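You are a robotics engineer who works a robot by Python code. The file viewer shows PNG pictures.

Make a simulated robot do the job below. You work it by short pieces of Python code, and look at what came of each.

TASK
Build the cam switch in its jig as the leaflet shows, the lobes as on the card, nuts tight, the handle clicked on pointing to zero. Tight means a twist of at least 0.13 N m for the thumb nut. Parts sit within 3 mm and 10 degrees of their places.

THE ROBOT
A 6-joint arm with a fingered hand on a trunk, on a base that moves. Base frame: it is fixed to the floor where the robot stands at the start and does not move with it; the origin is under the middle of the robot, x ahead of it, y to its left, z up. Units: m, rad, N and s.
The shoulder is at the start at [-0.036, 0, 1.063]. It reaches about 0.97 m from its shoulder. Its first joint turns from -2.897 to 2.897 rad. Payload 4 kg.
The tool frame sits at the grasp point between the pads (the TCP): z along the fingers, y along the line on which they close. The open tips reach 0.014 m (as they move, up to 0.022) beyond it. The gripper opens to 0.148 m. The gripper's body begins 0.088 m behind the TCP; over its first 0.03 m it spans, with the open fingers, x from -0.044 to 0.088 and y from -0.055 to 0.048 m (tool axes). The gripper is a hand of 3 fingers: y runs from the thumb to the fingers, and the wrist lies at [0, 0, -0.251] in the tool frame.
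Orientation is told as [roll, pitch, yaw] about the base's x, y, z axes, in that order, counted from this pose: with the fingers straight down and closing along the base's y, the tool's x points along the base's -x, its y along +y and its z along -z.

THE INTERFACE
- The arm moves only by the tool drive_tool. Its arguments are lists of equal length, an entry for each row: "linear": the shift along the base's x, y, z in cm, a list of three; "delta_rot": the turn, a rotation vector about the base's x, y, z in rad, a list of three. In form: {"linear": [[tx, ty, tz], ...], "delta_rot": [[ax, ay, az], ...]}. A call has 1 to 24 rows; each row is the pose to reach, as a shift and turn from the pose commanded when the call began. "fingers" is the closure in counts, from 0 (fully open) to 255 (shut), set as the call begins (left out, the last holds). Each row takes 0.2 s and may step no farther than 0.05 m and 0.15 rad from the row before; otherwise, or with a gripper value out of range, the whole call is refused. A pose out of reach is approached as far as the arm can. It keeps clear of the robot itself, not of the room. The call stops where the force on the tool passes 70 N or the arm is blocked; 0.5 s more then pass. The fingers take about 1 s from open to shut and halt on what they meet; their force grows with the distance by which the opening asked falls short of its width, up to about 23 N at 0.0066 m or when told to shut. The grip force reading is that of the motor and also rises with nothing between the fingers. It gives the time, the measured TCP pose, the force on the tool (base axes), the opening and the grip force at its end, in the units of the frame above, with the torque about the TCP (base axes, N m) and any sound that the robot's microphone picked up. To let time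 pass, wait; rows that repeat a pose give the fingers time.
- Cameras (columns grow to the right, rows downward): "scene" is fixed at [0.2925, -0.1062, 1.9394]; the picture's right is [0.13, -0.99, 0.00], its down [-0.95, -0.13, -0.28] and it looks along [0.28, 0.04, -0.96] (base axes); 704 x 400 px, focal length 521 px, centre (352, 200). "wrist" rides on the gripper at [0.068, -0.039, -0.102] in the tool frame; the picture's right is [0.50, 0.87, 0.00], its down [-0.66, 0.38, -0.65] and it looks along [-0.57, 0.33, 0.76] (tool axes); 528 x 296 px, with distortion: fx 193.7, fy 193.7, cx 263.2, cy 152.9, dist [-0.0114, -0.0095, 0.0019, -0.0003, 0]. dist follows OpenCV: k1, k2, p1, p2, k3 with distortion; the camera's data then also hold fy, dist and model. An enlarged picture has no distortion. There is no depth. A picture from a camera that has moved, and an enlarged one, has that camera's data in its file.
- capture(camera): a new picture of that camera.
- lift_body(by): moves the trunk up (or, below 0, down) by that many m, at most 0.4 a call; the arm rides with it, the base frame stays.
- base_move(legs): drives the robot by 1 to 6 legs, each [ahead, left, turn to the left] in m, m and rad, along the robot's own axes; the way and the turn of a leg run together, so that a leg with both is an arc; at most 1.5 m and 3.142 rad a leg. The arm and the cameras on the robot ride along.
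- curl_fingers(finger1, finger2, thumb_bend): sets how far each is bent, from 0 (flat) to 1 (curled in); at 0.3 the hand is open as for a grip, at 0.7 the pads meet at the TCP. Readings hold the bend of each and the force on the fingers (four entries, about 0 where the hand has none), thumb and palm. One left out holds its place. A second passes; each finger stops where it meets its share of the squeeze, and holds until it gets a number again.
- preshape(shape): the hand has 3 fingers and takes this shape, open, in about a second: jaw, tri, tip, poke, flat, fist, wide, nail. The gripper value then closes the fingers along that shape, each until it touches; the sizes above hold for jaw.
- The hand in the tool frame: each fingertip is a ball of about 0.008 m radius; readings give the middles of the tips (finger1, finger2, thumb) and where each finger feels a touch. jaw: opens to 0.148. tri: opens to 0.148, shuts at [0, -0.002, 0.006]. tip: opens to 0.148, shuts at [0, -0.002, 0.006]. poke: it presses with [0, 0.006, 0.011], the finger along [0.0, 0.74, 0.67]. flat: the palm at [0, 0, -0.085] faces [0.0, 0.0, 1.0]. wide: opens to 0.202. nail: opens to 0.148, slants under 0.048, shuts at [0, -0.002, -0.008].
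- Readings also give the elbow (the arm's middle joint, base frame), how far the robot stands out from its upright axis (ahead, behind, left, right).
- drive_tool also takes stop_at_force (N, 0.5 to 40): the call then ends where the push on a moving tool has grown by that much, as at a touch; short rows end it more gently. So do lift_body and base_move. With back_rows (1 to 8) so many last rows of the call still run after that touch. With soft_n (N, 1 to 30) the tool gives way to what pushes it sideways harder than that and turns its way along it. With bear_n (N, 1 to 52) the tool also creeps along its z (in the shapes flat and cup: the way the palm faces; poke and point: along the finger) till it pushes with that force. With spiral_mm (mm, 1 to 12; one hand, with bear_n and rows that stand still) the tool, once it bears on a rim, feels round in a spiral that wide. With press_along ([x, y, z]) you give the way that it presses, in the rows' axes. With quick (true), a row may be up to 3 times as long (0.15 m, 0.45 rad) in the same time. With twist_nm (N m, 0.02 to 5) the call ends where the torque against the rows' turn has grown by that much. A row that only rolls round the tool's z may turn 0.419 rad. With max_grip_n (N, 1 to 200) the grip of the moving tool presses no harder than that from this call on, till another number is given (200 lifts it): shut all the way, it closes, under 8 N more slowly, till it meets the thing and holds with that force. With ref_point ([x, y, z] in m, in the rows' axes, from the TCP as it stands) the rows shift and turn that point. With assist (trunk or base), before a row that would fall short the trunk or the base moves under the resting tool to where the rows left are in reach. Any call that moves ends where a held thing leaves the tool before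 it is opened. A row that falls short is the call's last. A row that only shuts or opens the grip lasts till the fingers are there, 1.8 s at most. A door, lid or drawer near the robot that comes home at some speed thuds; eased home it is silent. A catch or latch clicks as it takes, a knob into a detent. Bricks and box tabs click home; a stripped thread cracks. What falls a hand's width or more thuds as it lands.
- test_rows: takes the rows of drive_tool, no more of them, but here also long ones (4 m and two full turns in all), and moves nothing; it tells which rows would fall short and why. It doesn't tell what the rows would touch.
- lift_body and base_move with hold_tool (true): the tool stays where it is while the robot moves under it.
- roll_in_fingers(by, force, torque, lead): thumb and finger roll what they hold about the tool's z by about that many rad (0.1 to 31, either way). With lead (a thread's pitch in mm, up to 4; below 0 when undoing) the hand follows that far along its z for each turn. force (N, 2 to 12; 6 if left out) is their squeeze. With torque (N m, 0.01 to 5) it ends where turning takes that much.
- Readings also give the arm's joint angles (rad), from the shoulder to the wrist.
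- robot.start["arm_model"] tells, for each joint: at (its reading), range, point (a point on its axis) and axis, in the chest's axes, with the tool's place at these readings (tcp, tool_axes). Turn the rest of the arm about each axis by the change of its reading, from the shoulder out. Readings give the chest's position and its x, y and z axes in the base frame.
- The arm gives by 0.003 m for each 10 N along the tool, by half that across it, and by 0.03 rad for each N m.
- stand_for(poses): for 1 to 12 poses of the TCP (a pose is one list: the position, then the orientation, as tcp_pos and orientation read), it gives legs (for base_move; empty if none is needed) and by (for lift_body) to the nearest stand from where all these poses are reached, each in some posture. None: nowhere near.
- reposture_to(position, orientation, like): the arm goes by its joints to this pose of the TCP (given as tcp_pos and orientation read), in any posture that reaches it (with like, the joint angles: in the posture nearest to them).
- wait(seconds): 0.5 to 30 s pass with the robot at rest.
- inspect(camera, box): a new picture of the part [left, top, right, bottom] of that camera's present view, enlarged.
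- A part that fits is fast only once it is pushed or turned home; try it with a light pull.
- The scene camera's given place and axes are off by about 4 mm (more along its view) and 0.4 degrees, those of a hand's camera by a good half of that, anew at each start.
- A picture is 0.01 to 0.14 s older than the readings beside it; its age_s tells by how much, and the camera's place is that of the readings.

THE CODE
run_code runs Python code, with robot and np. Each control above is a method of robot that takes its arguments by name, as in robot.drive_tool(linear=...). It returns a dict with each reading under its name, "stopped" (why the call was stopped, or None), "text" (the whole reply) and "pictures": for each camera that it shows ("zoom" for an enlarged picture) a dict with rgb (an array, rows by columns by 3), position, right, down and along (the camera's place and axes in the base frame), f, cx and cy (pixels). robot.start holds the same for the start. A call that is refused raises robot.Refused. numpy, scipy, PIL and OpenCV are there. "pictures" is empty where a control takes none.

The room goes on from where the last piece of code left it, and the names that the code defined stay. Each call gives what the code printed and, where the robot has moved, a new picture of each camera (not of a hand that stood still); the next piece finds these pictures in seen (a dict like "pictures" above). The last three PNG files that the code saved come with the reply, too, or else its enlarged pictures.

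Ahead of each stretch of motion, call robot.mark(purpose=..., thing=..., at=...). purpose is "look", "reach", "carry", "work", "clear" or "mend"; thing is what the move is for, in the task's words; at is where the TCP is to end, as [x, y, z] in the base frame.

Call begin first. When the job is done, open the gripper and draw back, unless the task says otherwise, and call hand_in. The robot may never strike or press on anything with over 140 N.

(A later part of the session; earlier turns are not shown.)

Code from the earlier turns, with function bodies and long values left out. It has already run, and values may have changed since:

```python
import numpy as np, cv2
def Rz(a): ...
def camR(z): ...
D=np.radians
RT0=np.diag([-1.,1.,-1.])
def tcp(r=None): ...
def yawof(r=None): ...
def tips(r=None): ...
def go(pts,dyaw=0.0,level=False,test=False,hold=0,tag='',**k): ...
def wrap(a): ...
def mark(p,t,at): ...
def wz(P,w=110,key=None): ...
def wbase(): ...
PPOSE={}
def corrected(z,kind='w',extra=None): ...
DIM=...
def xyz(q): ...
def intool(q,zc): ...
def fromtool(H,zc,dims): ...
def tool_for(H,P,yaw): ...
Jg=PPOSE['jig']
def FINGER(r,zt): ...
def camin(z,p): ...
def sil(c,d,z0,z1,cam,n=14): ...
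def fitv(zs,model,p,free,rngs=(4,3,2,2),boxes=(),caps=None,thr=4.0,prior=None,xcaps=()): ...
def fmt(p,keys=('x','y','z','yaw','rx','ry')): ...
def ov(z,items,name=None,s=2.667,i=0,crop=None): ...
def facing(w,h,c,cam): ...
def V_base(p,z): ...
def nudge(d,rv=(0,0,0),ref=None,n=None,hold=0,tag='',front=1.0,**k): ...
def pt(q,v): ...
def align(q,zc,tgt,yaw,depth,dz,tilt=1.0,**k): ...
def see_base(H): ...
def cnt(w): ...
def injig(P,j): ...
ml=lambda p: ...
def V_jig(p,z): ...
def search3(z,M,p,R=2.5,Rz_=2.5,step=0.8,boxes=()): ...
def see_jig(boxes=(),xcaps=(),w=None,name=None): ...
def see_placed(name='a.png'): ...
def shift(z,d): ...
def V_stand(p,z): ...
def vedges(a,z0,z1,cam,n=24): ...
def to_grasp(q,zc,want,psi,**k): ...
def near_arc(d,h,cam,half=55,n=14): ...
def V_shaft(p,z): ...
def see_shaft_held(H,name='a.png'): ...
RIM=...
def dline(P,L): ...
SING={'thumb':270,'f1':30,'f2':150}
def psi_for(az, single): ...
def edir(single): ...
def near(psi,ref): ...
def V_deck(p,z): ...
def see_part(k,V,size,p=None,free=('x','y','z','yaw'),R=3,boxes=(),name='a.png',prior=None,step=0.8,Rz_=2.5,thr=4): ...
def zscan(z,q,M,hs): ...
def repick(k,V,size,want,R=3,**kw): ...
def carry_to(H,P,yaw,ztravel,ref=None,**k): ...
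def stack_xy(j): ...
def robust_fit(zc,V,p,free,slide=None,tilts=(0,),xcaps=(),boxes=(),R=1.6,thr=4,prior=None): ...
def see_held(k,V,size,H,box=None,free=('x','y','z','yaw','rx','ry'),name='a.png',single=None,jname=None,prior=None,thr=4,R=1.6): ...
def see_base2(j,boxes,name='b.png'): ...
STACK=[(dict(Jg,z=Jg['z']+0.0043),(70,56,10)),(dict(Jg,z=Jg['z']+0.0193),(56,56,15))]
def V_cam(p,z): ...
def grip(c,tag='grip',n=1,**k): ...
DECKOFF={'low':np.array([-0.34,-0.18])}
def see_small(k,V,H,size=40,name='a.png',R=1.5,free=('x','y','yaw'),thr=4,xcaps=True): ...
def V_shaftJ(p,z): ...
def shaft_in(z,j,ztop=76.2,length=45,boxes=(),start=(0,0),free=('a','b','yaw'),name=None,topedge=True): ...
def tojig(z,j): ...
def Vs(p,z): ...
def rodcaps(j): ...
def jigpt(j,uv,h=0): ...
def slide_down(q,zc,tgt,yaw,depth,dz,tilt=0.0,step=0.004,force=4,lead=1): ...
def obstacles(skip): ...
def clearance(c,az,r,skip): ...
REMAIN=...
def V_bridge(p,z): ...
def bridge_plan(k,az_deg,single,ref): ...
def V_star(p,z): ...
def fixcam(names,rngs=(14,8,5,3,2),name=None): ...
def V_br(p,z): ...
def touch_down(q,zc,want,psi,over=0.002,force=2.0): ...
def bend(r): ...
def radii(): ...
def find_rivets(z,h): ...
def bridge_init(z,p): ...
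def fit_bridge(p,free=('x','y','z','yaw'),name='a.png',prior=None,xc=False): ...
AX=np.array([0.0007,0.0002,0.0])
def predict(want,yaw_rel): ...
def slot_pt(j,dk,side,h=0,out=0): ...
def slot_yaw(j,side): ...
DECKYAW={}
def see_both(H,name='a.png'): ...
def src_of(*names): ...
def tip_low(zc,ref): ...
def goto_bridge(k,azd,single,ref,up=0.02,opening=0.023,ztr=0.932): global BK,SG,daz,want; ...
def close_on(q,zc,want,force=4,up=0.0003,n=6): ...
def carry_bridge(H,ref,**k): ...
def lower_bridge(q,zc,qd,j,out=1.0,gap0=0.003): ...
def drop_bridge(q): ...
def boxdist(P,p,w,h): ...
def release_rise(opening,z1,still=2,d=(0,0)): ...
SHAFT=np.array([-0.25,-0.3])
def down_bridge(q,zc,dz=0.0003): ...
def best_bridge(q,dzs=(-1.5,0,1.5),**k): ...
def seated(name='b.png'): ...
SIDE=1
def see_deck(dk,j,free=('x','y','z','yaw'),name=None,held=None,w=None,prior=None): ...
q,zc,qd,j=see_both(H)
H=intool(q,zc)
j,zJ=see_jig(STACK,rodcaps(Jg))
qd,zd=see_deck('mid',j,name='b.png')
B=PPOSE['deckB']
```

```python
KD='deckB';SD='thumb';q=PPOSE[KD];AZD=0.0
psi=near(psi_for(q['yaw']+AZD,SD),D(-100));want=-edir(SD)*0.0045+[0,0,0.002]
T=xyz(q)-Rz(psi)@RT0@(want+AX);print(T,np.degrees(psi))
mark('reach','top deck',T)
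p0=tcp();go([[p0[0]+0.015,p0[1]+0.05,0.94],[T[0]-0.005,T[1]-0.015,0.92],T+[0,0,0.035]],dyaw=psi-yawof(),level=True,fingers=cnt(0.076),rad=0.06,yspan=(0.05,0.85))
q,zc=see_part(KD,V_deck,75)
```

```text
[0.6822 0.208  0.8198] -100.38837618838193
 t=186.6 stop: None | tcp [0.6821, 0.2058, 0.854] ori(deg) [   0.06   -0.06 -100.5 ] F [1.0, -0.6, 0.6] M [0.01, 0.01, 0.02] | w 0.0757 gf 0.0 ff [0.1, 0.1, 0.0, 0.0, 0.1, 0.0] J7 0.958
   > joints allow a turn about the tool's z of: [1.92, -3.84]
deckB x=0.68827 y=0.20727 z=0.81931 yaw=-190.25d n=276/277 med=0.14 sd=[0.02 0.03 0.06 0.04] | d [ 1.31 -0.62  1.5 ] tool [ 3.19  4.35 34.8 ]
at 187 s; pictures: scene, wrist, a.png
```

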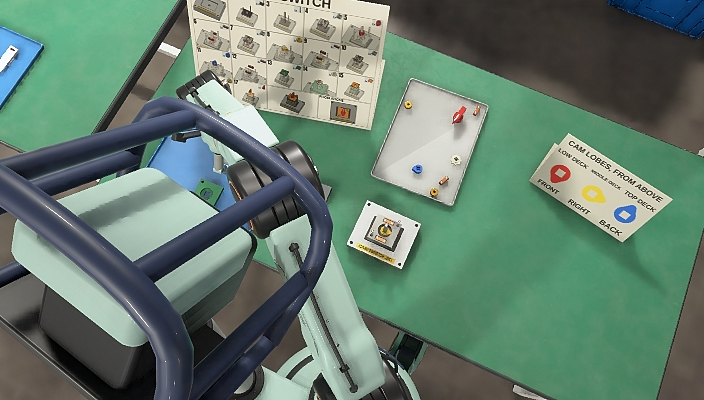

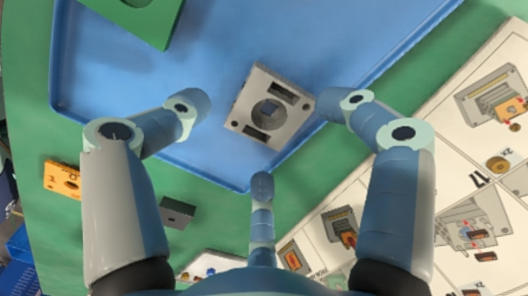

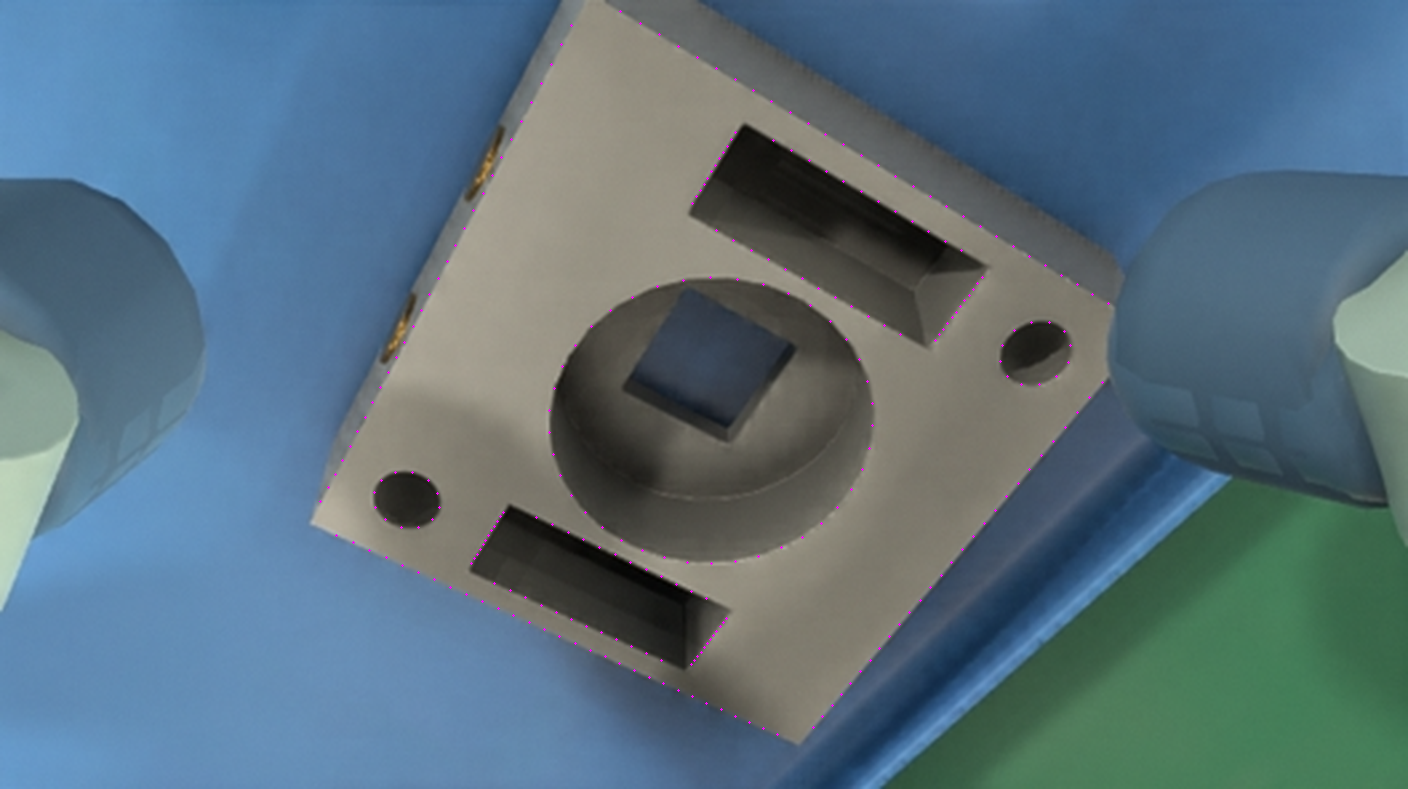

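```python
PPOSE[KD]['yaw']=q['yaw']
to_grasp(q,zc,want-[0,0,0.0005],near(psi_for(q['yaw']+AZD,SD),D(-100)),n=5,front=0.4)
q,zc=repick(KD,V_deck,75,want,name=None);print(tips(),(want+AX)*1000)
H=intool(q,zc)
assert np.linalg.norm((H[0]-want-AX)[:2])<0.002 and abs(H[0][2]-0.0012)<0.0016
grip(255,n=5,max_grip_n=10);print(tips(),radii())
q,zc=see_part(KD,V_deck,75,p=fromtool(H,corrected(wbase()),DIM[KD]),free=('x','y','z','yaw','rx','ry'))
```

```text
nudge mm [  0.16   2.48 -33.29] deg [0.   0.   0.08]
 t=188.0 stop: None | tcp [0.6829, 0.2093, 0.8199] ori(deg) [   0.17   -0.06 -100.5 ] F [-0.6, 0.3, 1.0] M [-0.02, 0.0, 0.01] | w 0.0757 gf 0.0 ff [0.1, 0.4, 0.0, 0.0, 0.0, 0.1] J7 0.97
   > touch: [-, [-0.04, 0.0254, 0.0151], -]
   > joints allow a turn about the tool's z of: [1.92, -3.84]
deckB x=0.68754 y=0.20859 z=0.81985 yaw=-190.24d n=262/280 med=0.14 sd=[0.02 0.03 0.05 0.04] | d [ 0.28 -0.3   1.63] tool [0.45 5.03 0.37]
[[ 40.9  23.6   6.7]
 [-40.5  22.4   5.7]
 [  0.3 -45.6   7. ]] [0.7 4.7 2. ]
grip t=190.2 stop: None | tcp [0.6828, 0.2093, 0.8197] ori(deg) [   0.17   -0.06 -100.5 ] F [1.5, -0.3, 0.3] M [0.03, -0.04, 0.01] | w 0.052 gf 10.1 ff [8.4, 8.3, 0.0, 0.1, 6.5, 0.1] J7 0.969
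   > mean force: [-0.05, -0.07, 0.49]
   > touch: [[0.0276, 0.0184, 0.0049], [-0.0275, 0.0183, 0.0053], [0.0003, -0.0206, 0.0054]]
   > joints allow a turn about the tool's z of: [1.92, -3.84]
[[ 33.5  17.3   4.8]
 [-33.9  18.1   4.4]
 [  0.1 -27.    4.9]] [37.7 38.4 27. ]
deckB x=0.68913 y=0.20877 z=0.82019 yaw=169.72d rx=0.36d ry=0.71d n=231/253 med=0.16 sd=[0.03 0.07 0.09 0.05 0.11 0.09] | d [1.64 0.09 0.69] tool [ 0.84  6.63 -0.32]
at 190 s; pictures: scene, wrist, a.png
```

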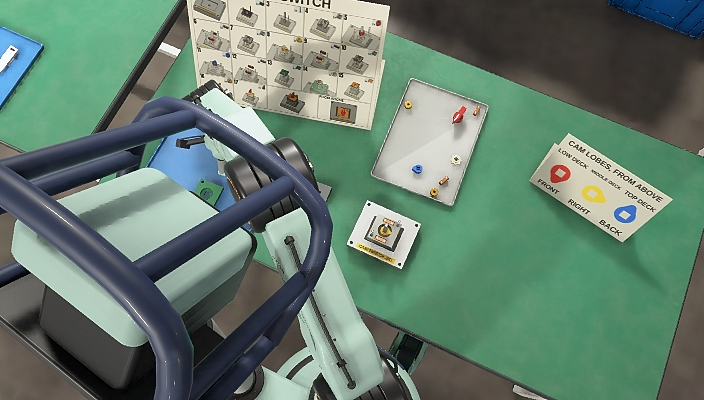

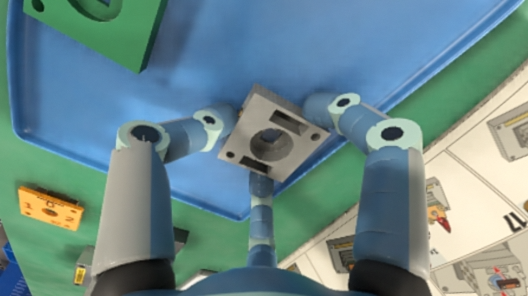

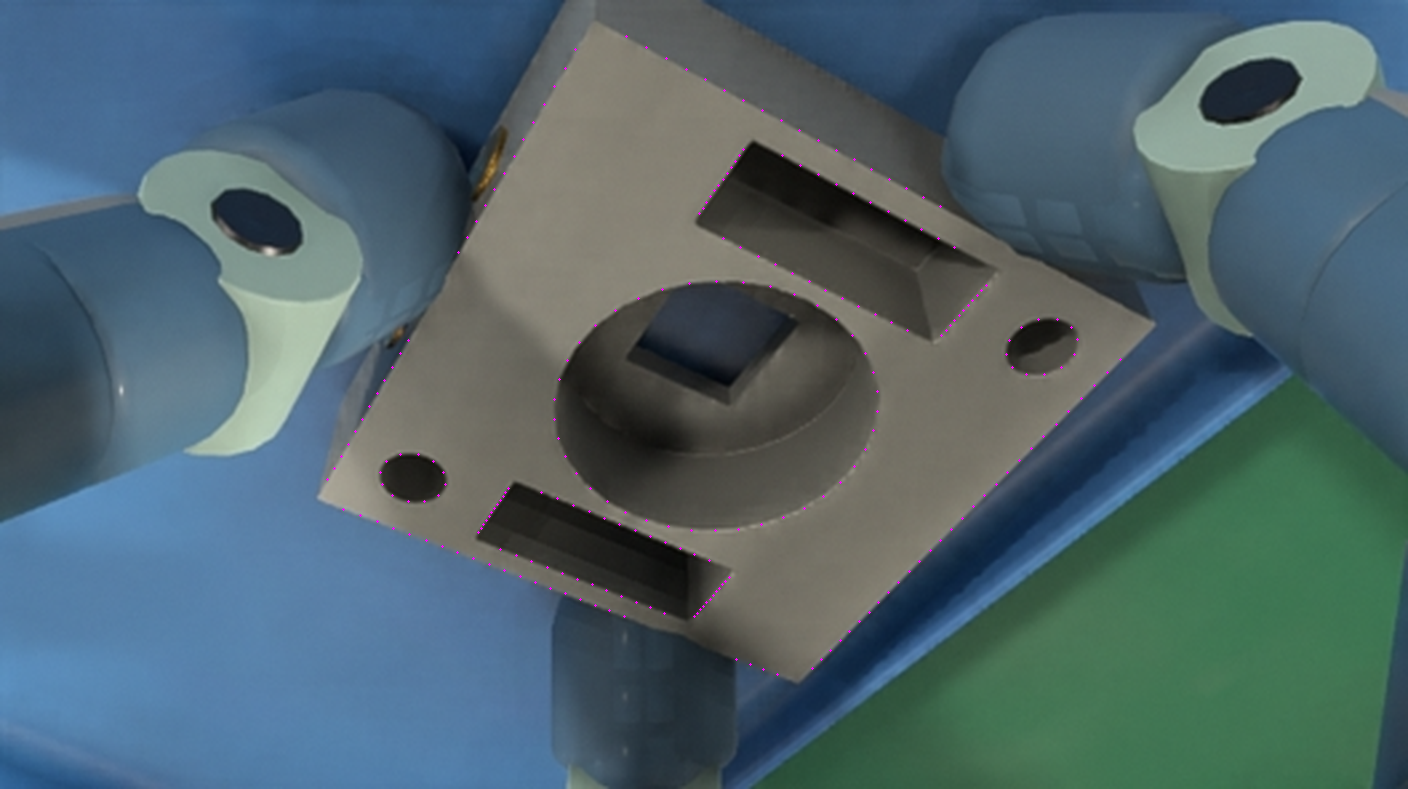

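```python
def carry_plate(H,thing,th,lev,yaw,ref,ztop):
    c=stack_xy(Jg);mark('carry',thing,[c[0],c[1],Jg['z']+lev/1000])
    p0=tcp();Tq,psi=tool_for(H,[c[0],c[1],ztop],yaw);psi=near(psi,D(ref));print(Tq,np.degrees(psi))
    go([[p0[0],p0[1],Tq[2]+0.013],[Tq[0],Tq[1],Tq[2]+0.013],Tq],dyaw=psi-yawof(),level=True,rad=0.05,yspan=(0.1,0.9))
H=intool(q,zc)
carry_plate(H,'top deck',15,49.4,Jg['yaw']+D(0.3),-17,0.927)
q,j,zc=see_held(KD,V_deck,80,H,(56,56,15),single=SD);print(tips())
pb=see_base2(j,STACK[1:]+[(q,(56,56,15))])
```

```text
[ 0.5425 -0.1533  0.9267] -16.59006722927938
 t=193.8 stop: None | tcp [0.5406, -0.1541, 0.9279] ori(deg) [ -0.06   0.   -16.44] F [0.0, 0.1, -0.4] M [-0.02, 0.03, 0.02] | w 0.0518 gf 10.1 ff [9.8, 9.9, 0.1, 0.0, 4.4, 0.0] J7 -1.271
   > touch: [[0.0278, 0.0201, 0.0056], [-0.0284, 0.0191, 0.0052], [0.0005, -0.0196, 0.005]]
   > joints allow a turn about the tool's z of: [4.189, -1.745]
jig x=0.54317 y=-0.14686 z=0.82622 yaw=-106.89d n=186/187 med=0.10 sd=[0.03 0.04 0.13 0.04]
deckB x=0.54359 y=-0.14676 z=0.92870 yaw=-106.19d rx=-0.70d ry=0.19d n=243/243 med=0.10 sd=[0.06 0.02 0.08 0.05 0.08 0.1 ] tool [ 0.87  7.6  -0.48]
  in jig [ -0.22   0.37 102.48] yaw 0.7
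[[ 32.3  19.5   6.3]
 [-32.9  19.4   4.8]
 [  0.6 -25.7   4.6]]
base x=0.54342 y=-0.14648 z=0.83052 yaw=-106.88d rx=0.38d ry=0.31d n=74/80 med=0.10 sd=[0.03 0.03 0.09 0.14 0.2 ] in jig [-0.43  0.12  4.3 ] yaw 0.005389286267132902
at 194 s; pictures: scene, wrist, a.png, b.png
```

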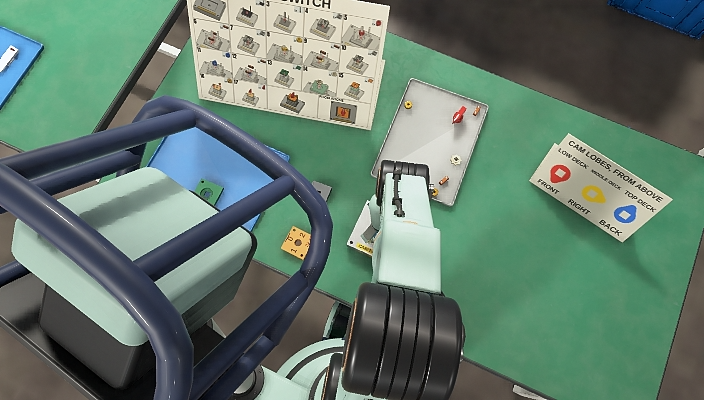

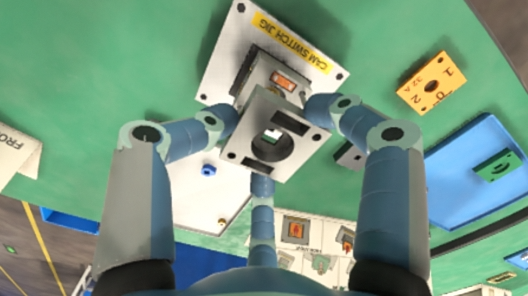

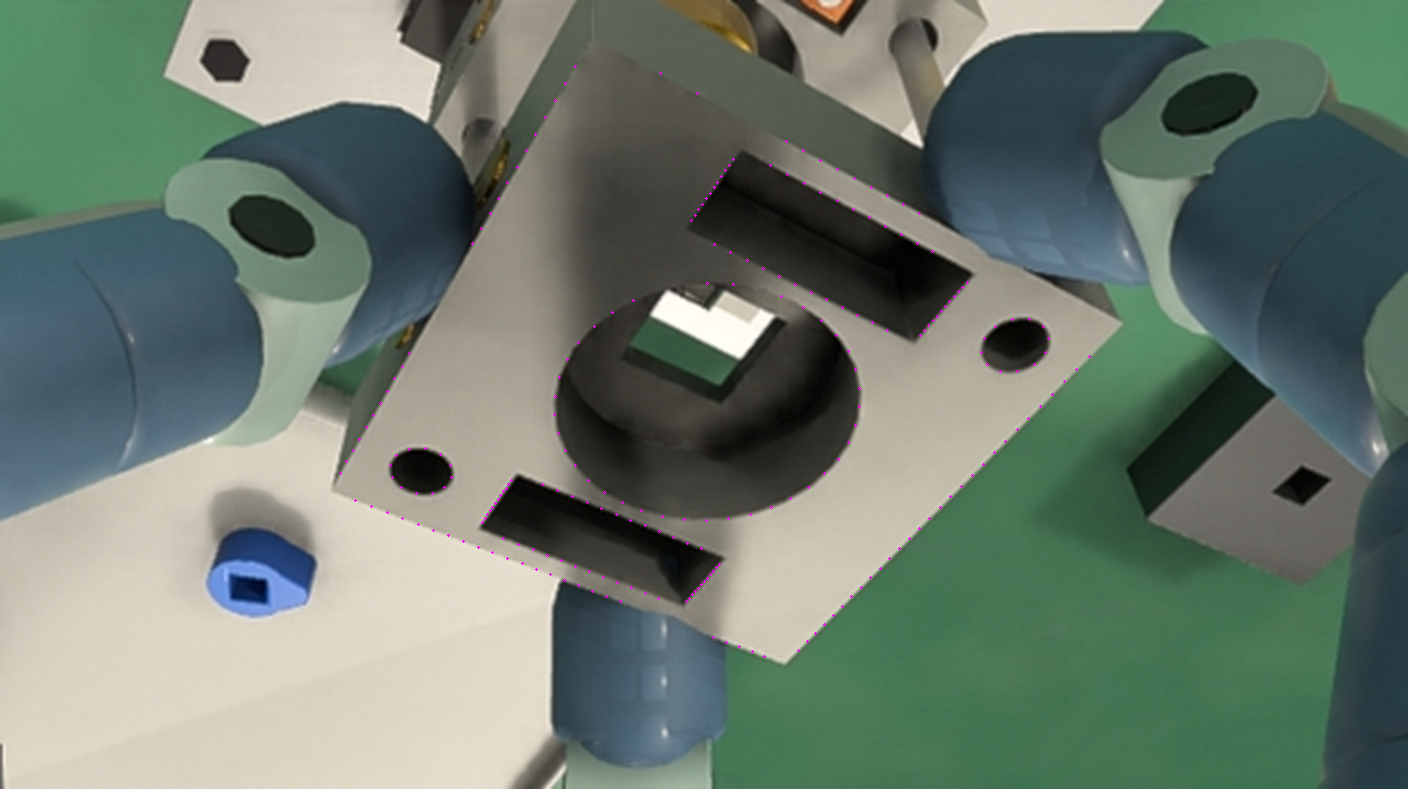

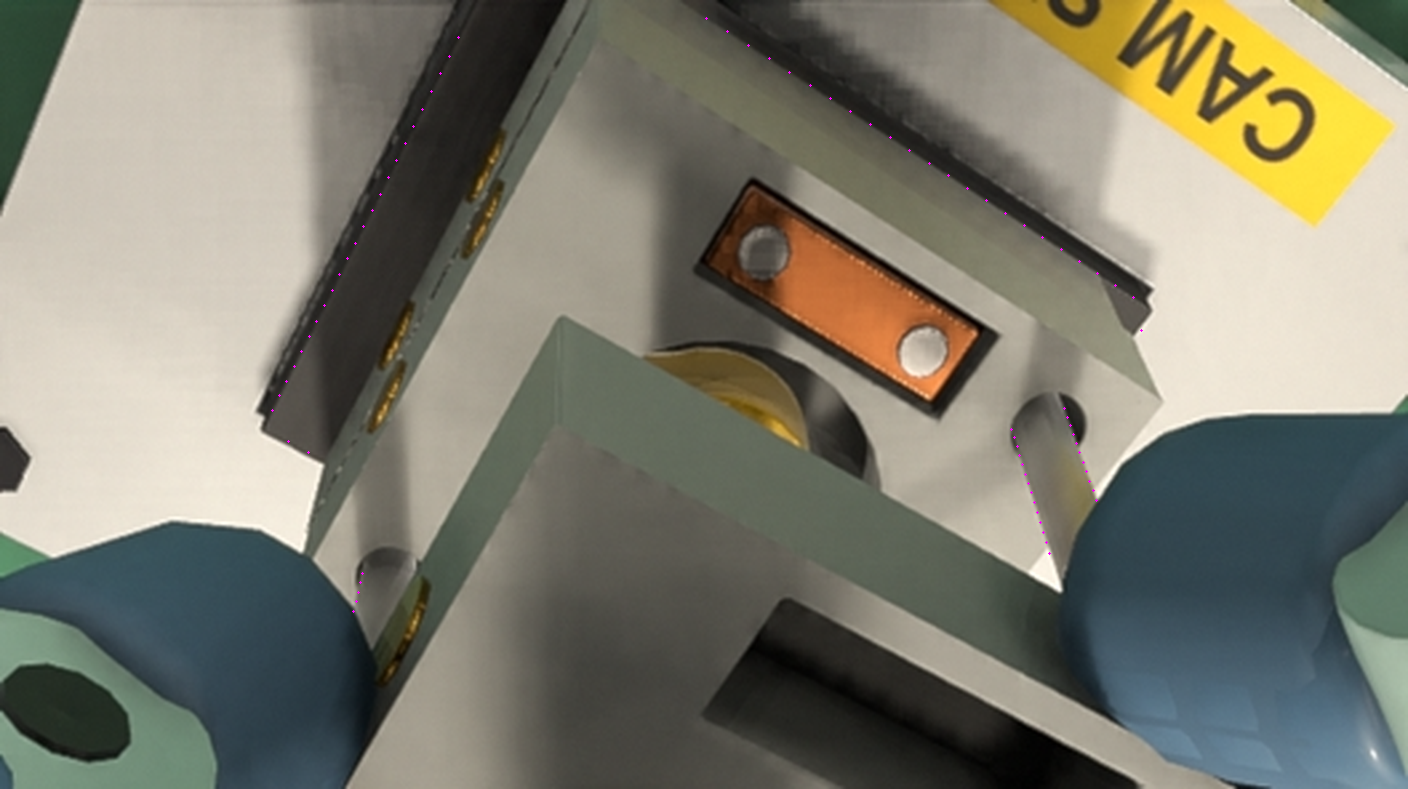

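```python
BASEOFF=np.array([-0.45,0.08]);BASEYAW=D(0.2)
H=intool(q,zc)
slide_down(q,zc,stack_xy(j),j['yaw']+BASEYAW,15,-0.0555,tilt=1.0,step=0.004,force=4,lead=1)
q,j,zc=see_held(KD,V_deck,90,H,(56,56,15),single=SD);print(tips());print('bottom',injig(pt(q,(0,0,-15)),j))
```

```text
side mm [-0.28  0.32 -0.1 ] deg [ 0.7  -0.19 -0.5 ]
 t=197.7 stop: stopped in row 15: the force on the tool changed by as much as was asked; the commanded pose now lies on the row's line, as far along as the tool got | tcp [0.5423, -0.1544, 0.8751] ori(deg) [  0.63  -0.29 -16.84] F [-0.4, -3.8, 4.8] M [0.04, -0.01, 0.02] | w 0.0445 gf 9.5 ff [8.2, 7.8, 0.0, 0.1, 6.2, 0.1] J7 -1.272
   > touch: [[0.0282, 0.0156, 0.0113], [-0.028, 0.0158, 0.0113], [0.0004, -0.018, 0.004]]
   > joints allow a turn about the tool's z of: [4.189, -1.745]
   > stopped in row 15: the force on the tool changed by as much as was asked; the commanded pose now lies on the row's line, as far along as the tool got
jig x=0.54287 y=-0.14804 z=0.82629 yaw=-106.86d n=174/175 med=0.10 sd=[0.03 0.03 0.12 0.04]
deckB x=0.54402 y=-0.14714 z=0.87549 yaw=-106.91d rx=-0.05d ry=-0.05d n=145/146 med=0.09 sd=[0.14 0.04 0.18 0.1  0.14 0.22] tool [1.06 9.22 0.39]
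  in jig [-1.19  0.84 49.2 ] yaw -0.05
[[ 30.8  12.7   5.2]
 [-31.3  13.2   5. ]
 [  0.  -21.8   4. ]]
bottom [-1.18  0.85 34.2 ]
at 198 s; pictures: scene, wrist, a.png
```

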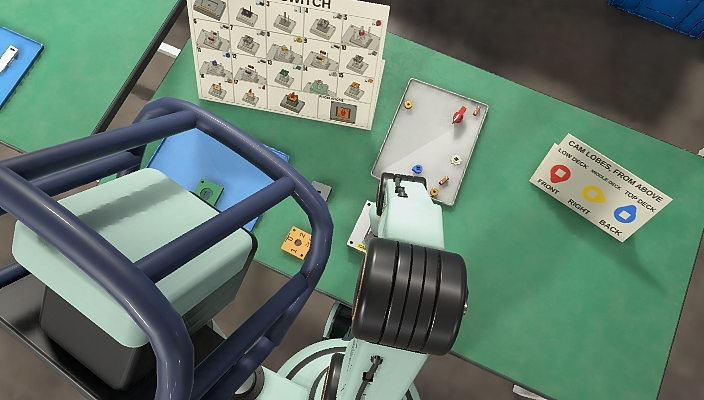

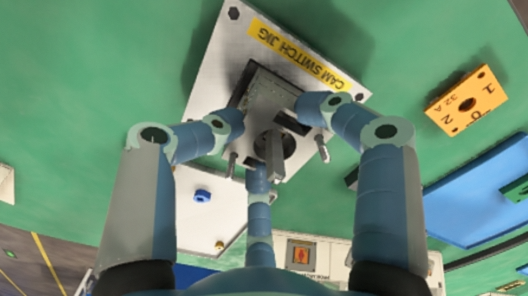

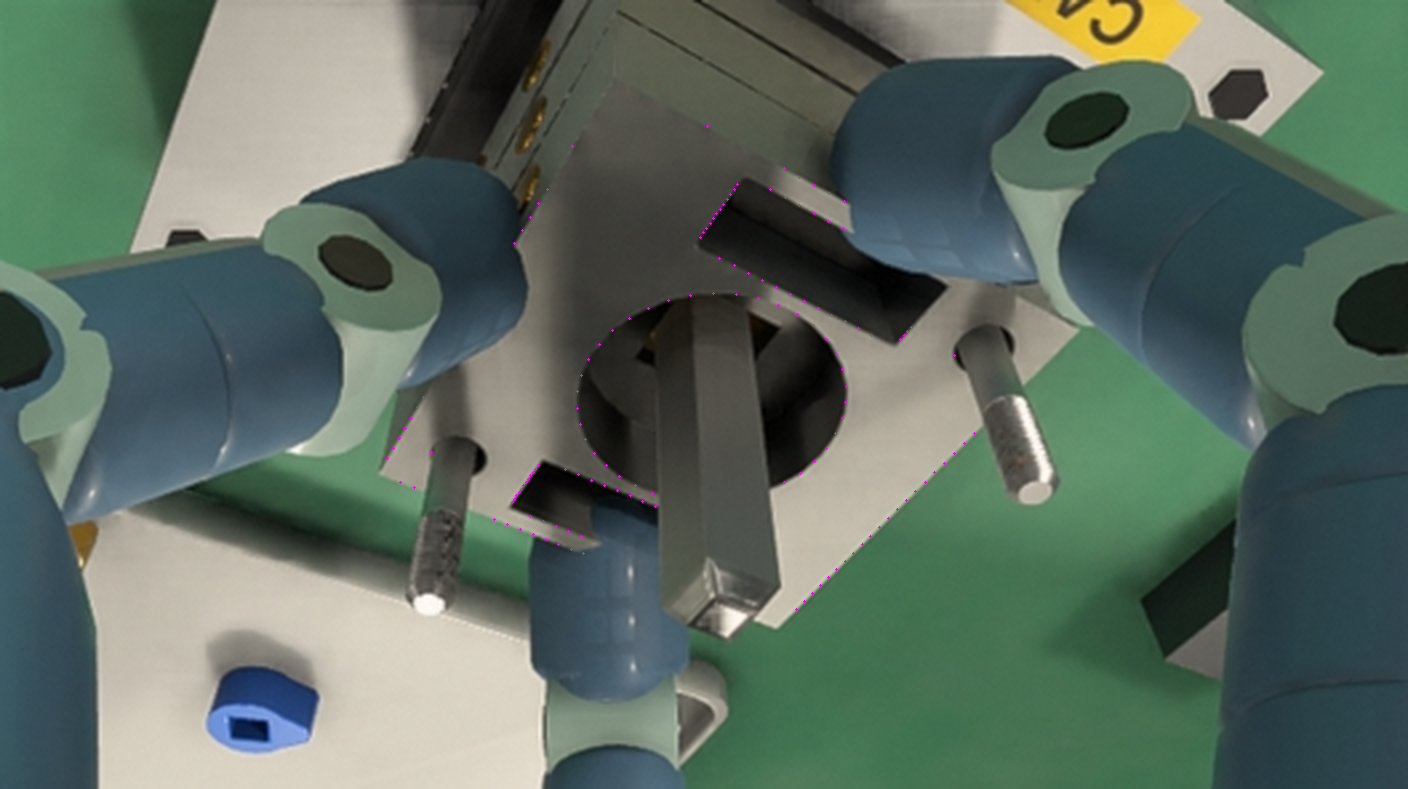

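```python
STACK.append((dict(Jg,z=Jg['z']+0.0493),(56,56,15)));DECKOFF['top']=injig(xyz(q),j)[:2];DECKYAW['top']=q['yaw']-j['yaw']
mark('clear','top deck',[tcp()[0],tcp()[1],0.925])
release_rise(0.072,0.925)
j,zJ=see_jig(STACK,rodcaps(Jg));qd,zd=see_deck('top',j,name='b.png');DECKOFF['top']=injig(xyz(qd),j)[:2];DECKYAW['top']=qd['yaw']-j['yaw']
Bc=PPOSE['blue'];psi=near(psi_for(Bc['yaw']+D(-73),'f2'),0);T=xyz(Bc)+[0,0,0.0048]-Rz(psi)@RT0@AX;print(T,np.degrees(psi))
mark('reach','blue cam',T)
p0=tcp();go([[p0[0]+0.05,p0[1]-0.015,0.935],[T[0]-0.01,T[1],0.89],T+[0,0,0.022]],dyaw=psi-yawof(),level=True,fingers=cnt(0.03),rad=0.06,yspan=(0.05,0.85),v=0.035)
q,zc=see_part('blue',V_cam,35,step=0.5,R=3)
```

```text
release t=200.6 stop: None | tcp [0.5416, -0.1534, 0.9227] ori(deg) [  0.57  -0.29 -16.84] F [0.9, -0.7, -0.1] M [0.01, 0.01, -0.01] | w 0.0722 gf 0.1 ff [0.0, 0.0, 0.1, 0.0, 0.0, 0.0] J7 -1.279
   > joints allow a turn about the tool's z of: [4.189, -1.745]
jig x=0.54216 y=-0.14758 z=0.82566 yaw=-106.75d n=200/201 med=0.10 sd=[0.03 0.04 0.11 0.04]
deck x=0.54351 y=-0.14701 z=0.87498 yaw=-106.79d n=212/213 med=0.10 sd=[0.04 0.02 0.07 0.05] in jig [-0.93  1.13 49.32] -0.04
[ 0.7097 -0.2074  0.8181] -10.48284674084789
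 t=202.8 stop: None | tcp [0.7099, -0.2075, 0.8399] ori(deg) [  0.06   0.34 -10.54] F [0.5, 0.5, 0.3] M [-0.01, -0.01, -0.01] | w 0.0294 gf 0.1 ff [0.0, 0.1, 0.0, 0.0, 0.0, 0.0] J7 -1.503
   > joints allow a turn about the tool's z of: [4.538, -1.396]
blue x=0.71036 y=-0.20739 z=0.81372 yaw=93.07d n=56/72 med=0.42 sd=[0.17 0.06 0.3  0.48] | d [ 1.3  -0.34  0.46] tool [ 0.62  1.01 27.13]
at 203 s; pictures: scene, wrist, b.png, a.png
```

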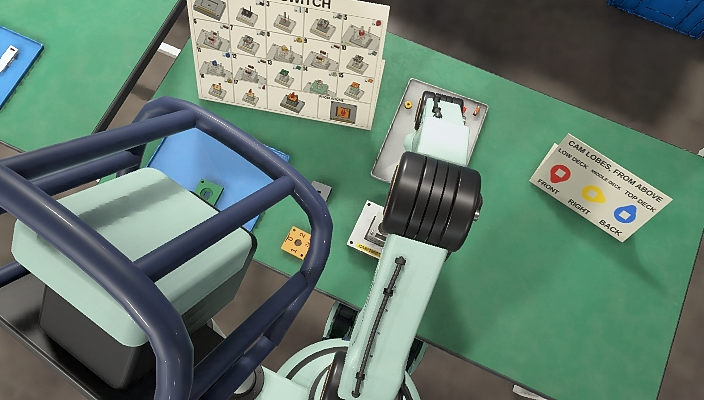

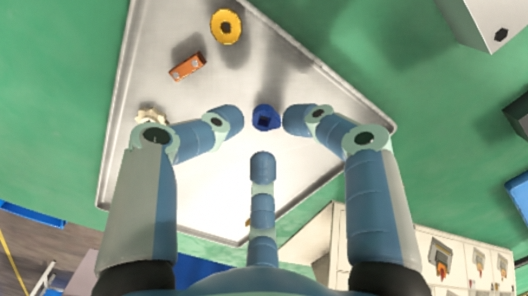

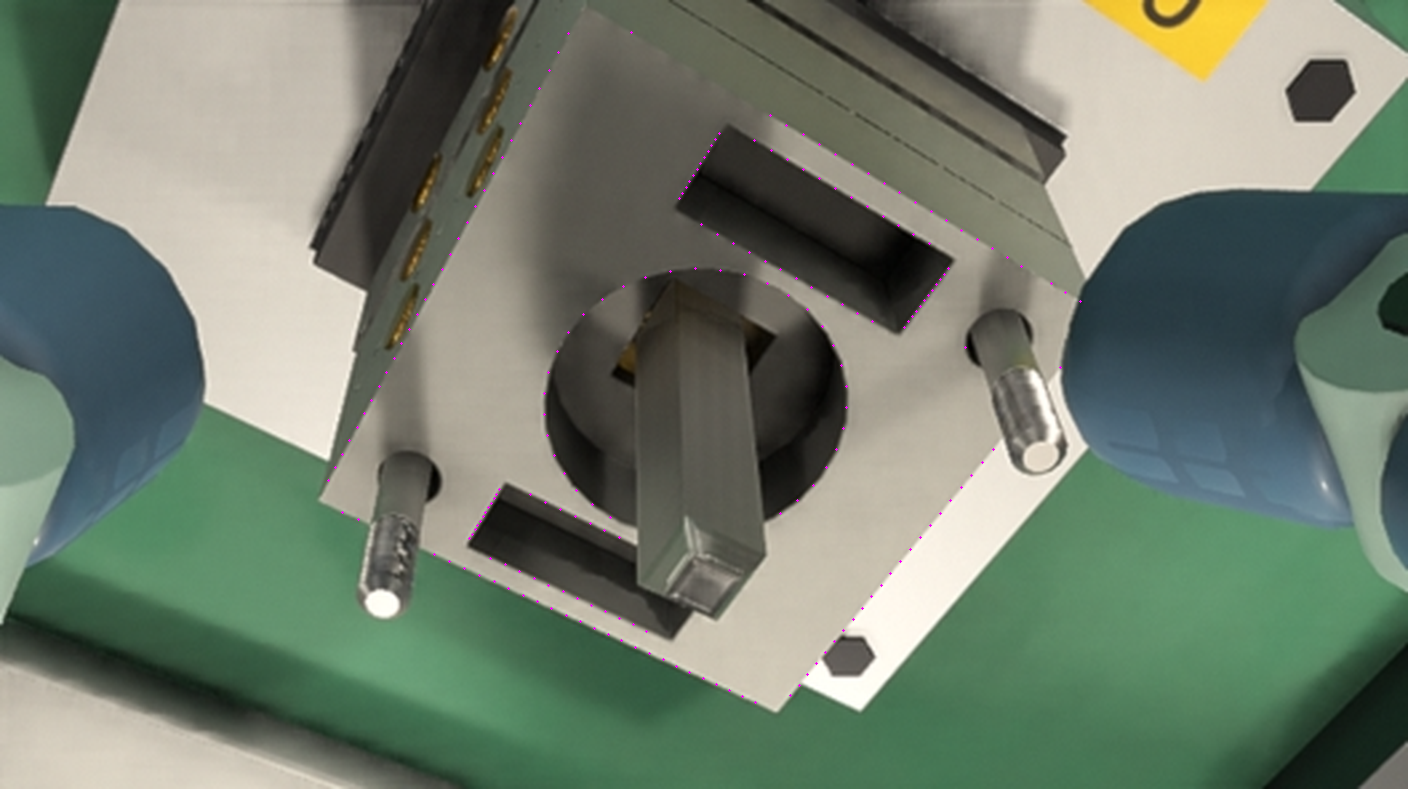

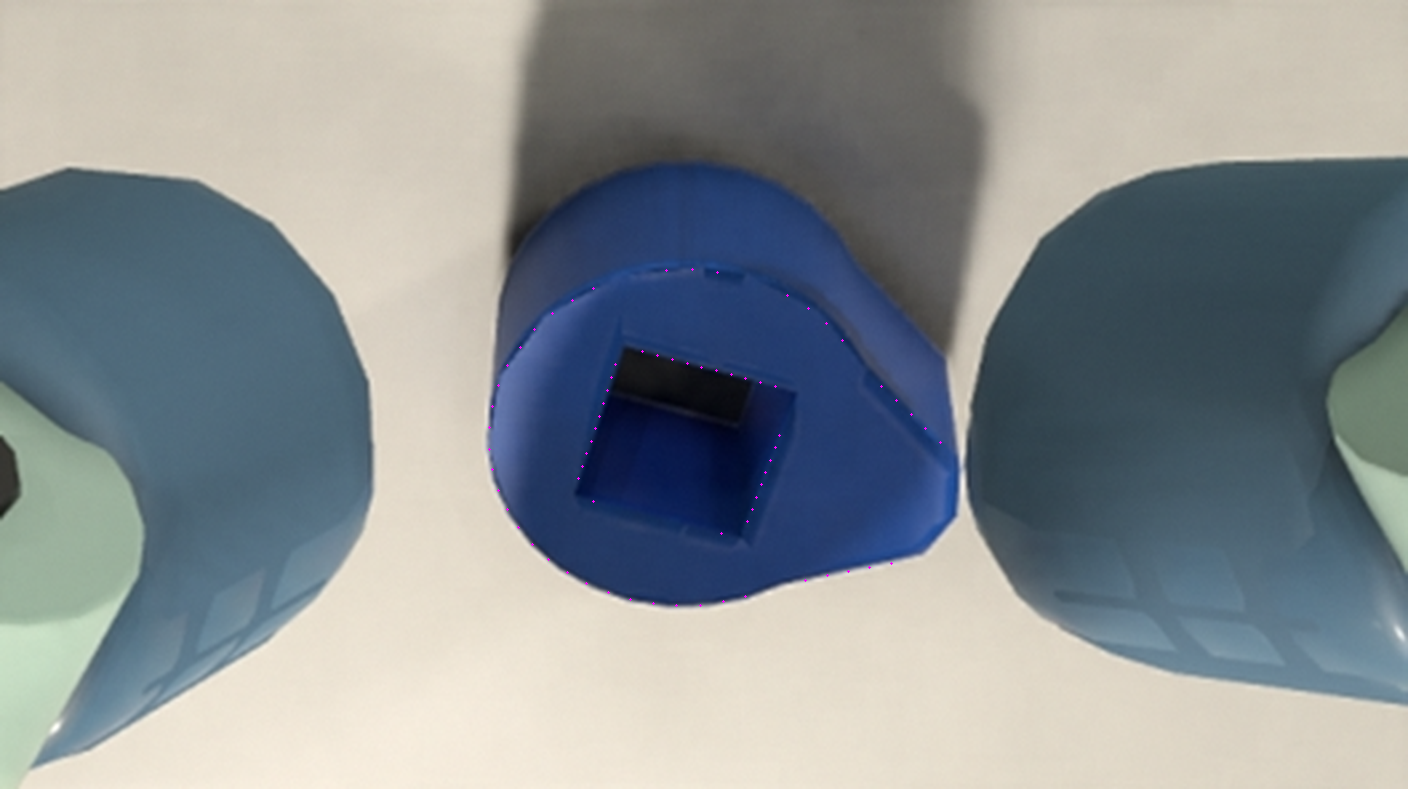

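```python
want=np.array([0,0,0.0050]);PPOSE['blue'].update(yaw=q['yaw'])
to_grasp(q,zc,want,near(psi_for(q['yaw']+D(-73),'f2'),0),n=5,front=0.4,stop_at_force=2.5)
q,zc=repick('blue',V_cam,35,want,R=2,step=0.4,name='b.png')
zt_=intool(q,zc)[0][2];assert 0.003<zt_<0.0068
H=close_on(q,zc,want,force=8,up=float(np.clip(0.0049-zt_,-0.0012,0.0003)),n=4)
q,zc=see_small('blue',V_cam,H,xcaps=False)
```

```text
nudge mm [  0.02   0.81 -22.13] deg [-0.04 -0.45  0.62]
 t=204.6 stop: stopped in row 5: the force on the tool changed by as much as was asked; the commanded pose now lies on the row's line, as far along as the tool got | tcp [0.7096, -0.2062, 0.8196] ori(deg) [  0.23  -0.06 -10.03] F [0.5, 1.3, 2.5] M [0.02, 0.06, 0.05] | w 0.0295 gf 0.0 ff [1.8, 0.0, 0.1, 0.1, 0.9, 0.1] J7 -1.511
   > touch: [[0.0197, 0.009, 0.0143], -, [0.0011, -0.0253, 0.0143]]
   > joints allow a turn about the tool's z of: [4.538, -1.396]
   > stopped in row 5: the force on the tool changed by as much as was asked; the commanded pose now lies on the row's line, as far along as the tool got
blue x=0.70901 y=-0.20655 z=0.81519 yaw=93.17d n=53/71 med=0.38 sd=[0.15 0.05 0.22 0.53] | d [-0.51 -0.64  0.33] tool [ 1.09 -0.52  4.67]
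shift [-0.5092 -0.6443  0.2321]
grip t=205.8 stop: None | tcp [0.7095, -0.2063, 0.8193] ori(deg) [  0.23  -0.06 -10.03] F [-0.4, 0.1, -0.4] M [0.03, 0.01, -0.01] | w 0.0154 gf 7.6 ff [6.0, 6.1, 0.0, 0.1, 6.2, 0.1] J7 -1.511
   > mean force: [0.3, 0.14, 1.66]
   > touch: [[0.0079, 0.0047, 0.0049], [-0.0075, 0.0048, 0.0062], [-0.0001, -0.0099, 0.0061]]
   > joints allow a turn about the tool's z of: [4.538, -1.396]
[[ 12.7   6.3   4.6]
 [-13.2   7.4   5.9]
 [  0.  -14.2   6. ]] [14.1 15.1 14.2]
blue x=0.71023 y=-0.20555 z=0.81471 yaw=92.86d rx=0.01d ry=-0.04d n=26/41 med=0.48 sd=[0.03 0.04 0.33] tool [-0.04  0.79  4.9 ]
at 206 s; pictures: scene, wrist, b.png, a.png
```

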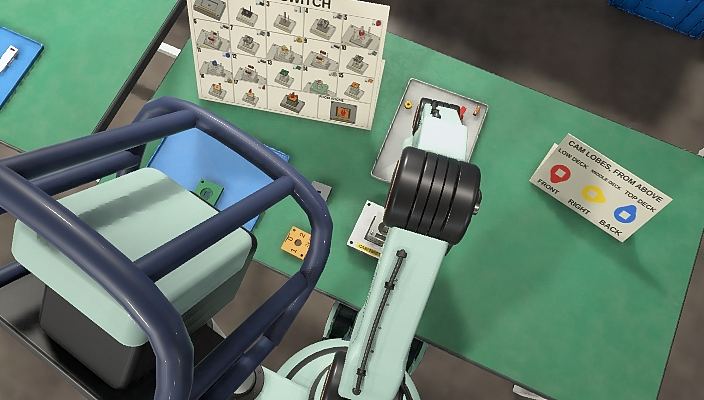

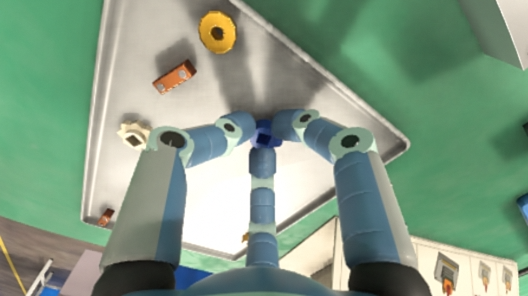

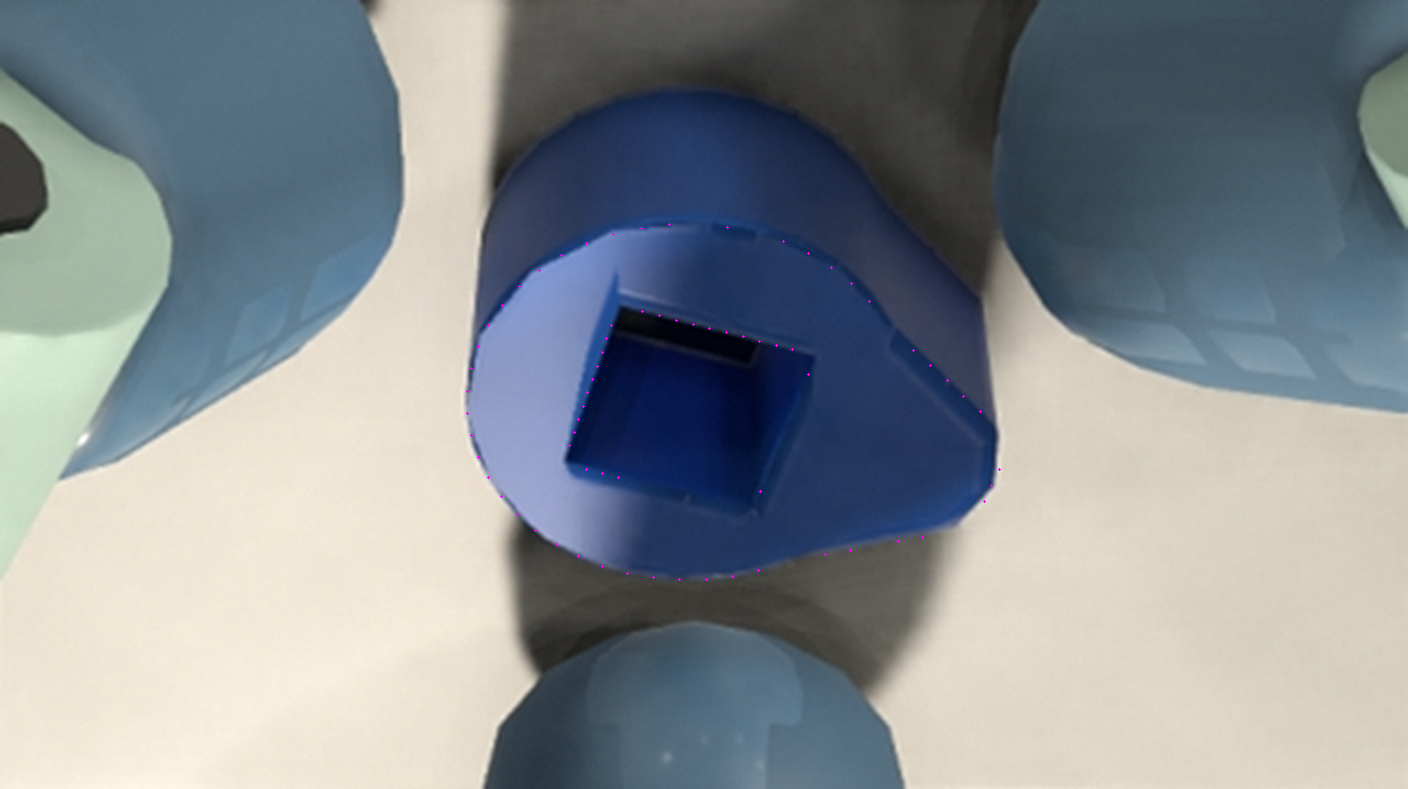

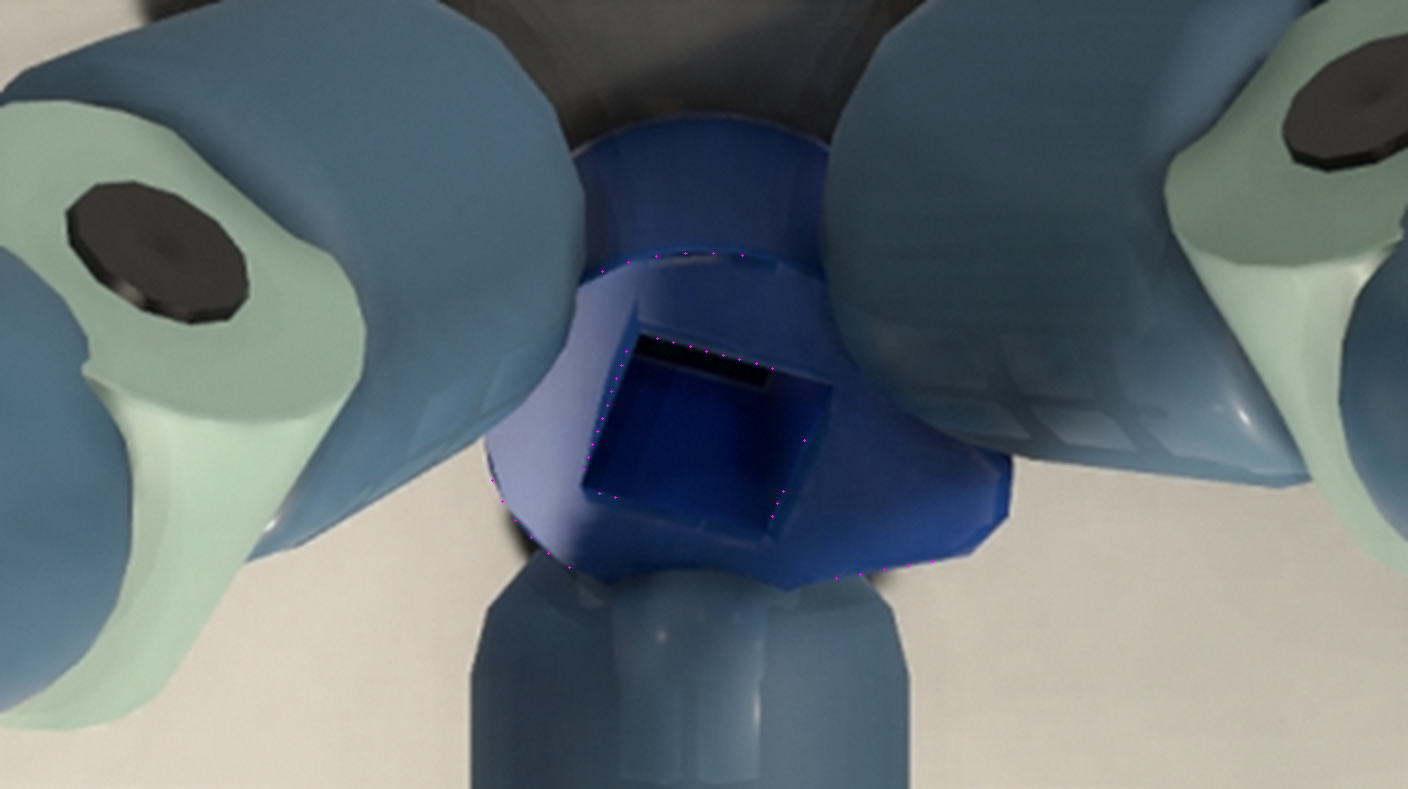

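```python
H=intool(q,zc);c=jigpt(Jg,SHAFT)
mark('carry','blue cam',[c[0],c[1],Jg['z']+0.064])
carry_to(H,[c[0],c[1],Jg['z']+0.0995],Jg['yaw']+np.pi/2,0.938,rad=0.05,ref=D(-120),yspan=(0.08,0.92))
q,zc=see_small('blue',V_cam,H,thr=3)
j,zJ=see_jig(STACK,rodcaps(Jg));print('in jig',injig(xyz(q),j),np.degrees(wrap(q['yaw']-j['yaw'])));print(tips())
zs_=corrected(wz(jigpt(j,SHAFT,66),88));sh=shaft_in(zs_,j,ztop=79,length=28,boxes=[(q,(22,20,11))],name='b.png')
```

```text
to [ 0.5425 -0.1464  0.9288] -119.66138175481929
 t=209.9 stop: None | tcp [0.5409, -0.1466, 0.9288] ori(deg) [  -0.23   -0.23 -119.52] F [-0.2, -0.6, -0.3] M [0.0, 0.0, -0.02] | w 0.0152 gf 7.8 ff [7.5, 7.0, 0.1, 0.0, 6.2, 0.0] J7 0.555
   > touch: [[0.0078, 0.0059, 0.0061], [-0.0087, 0.006, 0.0054], [0.0, -0.0078, 0.0051]]
   > joints allow a turn about the tool's z of: [2.443, -3.491]
blue x=0.54344 y=-0.14824 z=0.92391 yaw=-16.09d rx=0.10d ry=0.31d n=48/53 med=0.24 sd=[0.02 0.02 0.43] tool [0.18 1.37 4.9 ]
jig x=0.54503 y=-0.14567 z=0.82630 yaw=-106.88d n=201/205 med=0.09 sd=[0.03 0.03 0.13 0.04]
in jig [ 2.92 -0.78 97.61] 90.78526502938394
[[ 13.    6.7   6.2]
 [-12.9   7.8   5.7]
 [  0.2 -14.1   5.3]]
shaft a=-0.50 b=-0.07 t=-0.87 n=45/52 med=0.30 sd=[0.05 0.03 0.46]
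at 210 s; pictures: scene, wrist, a.png, b.png
```

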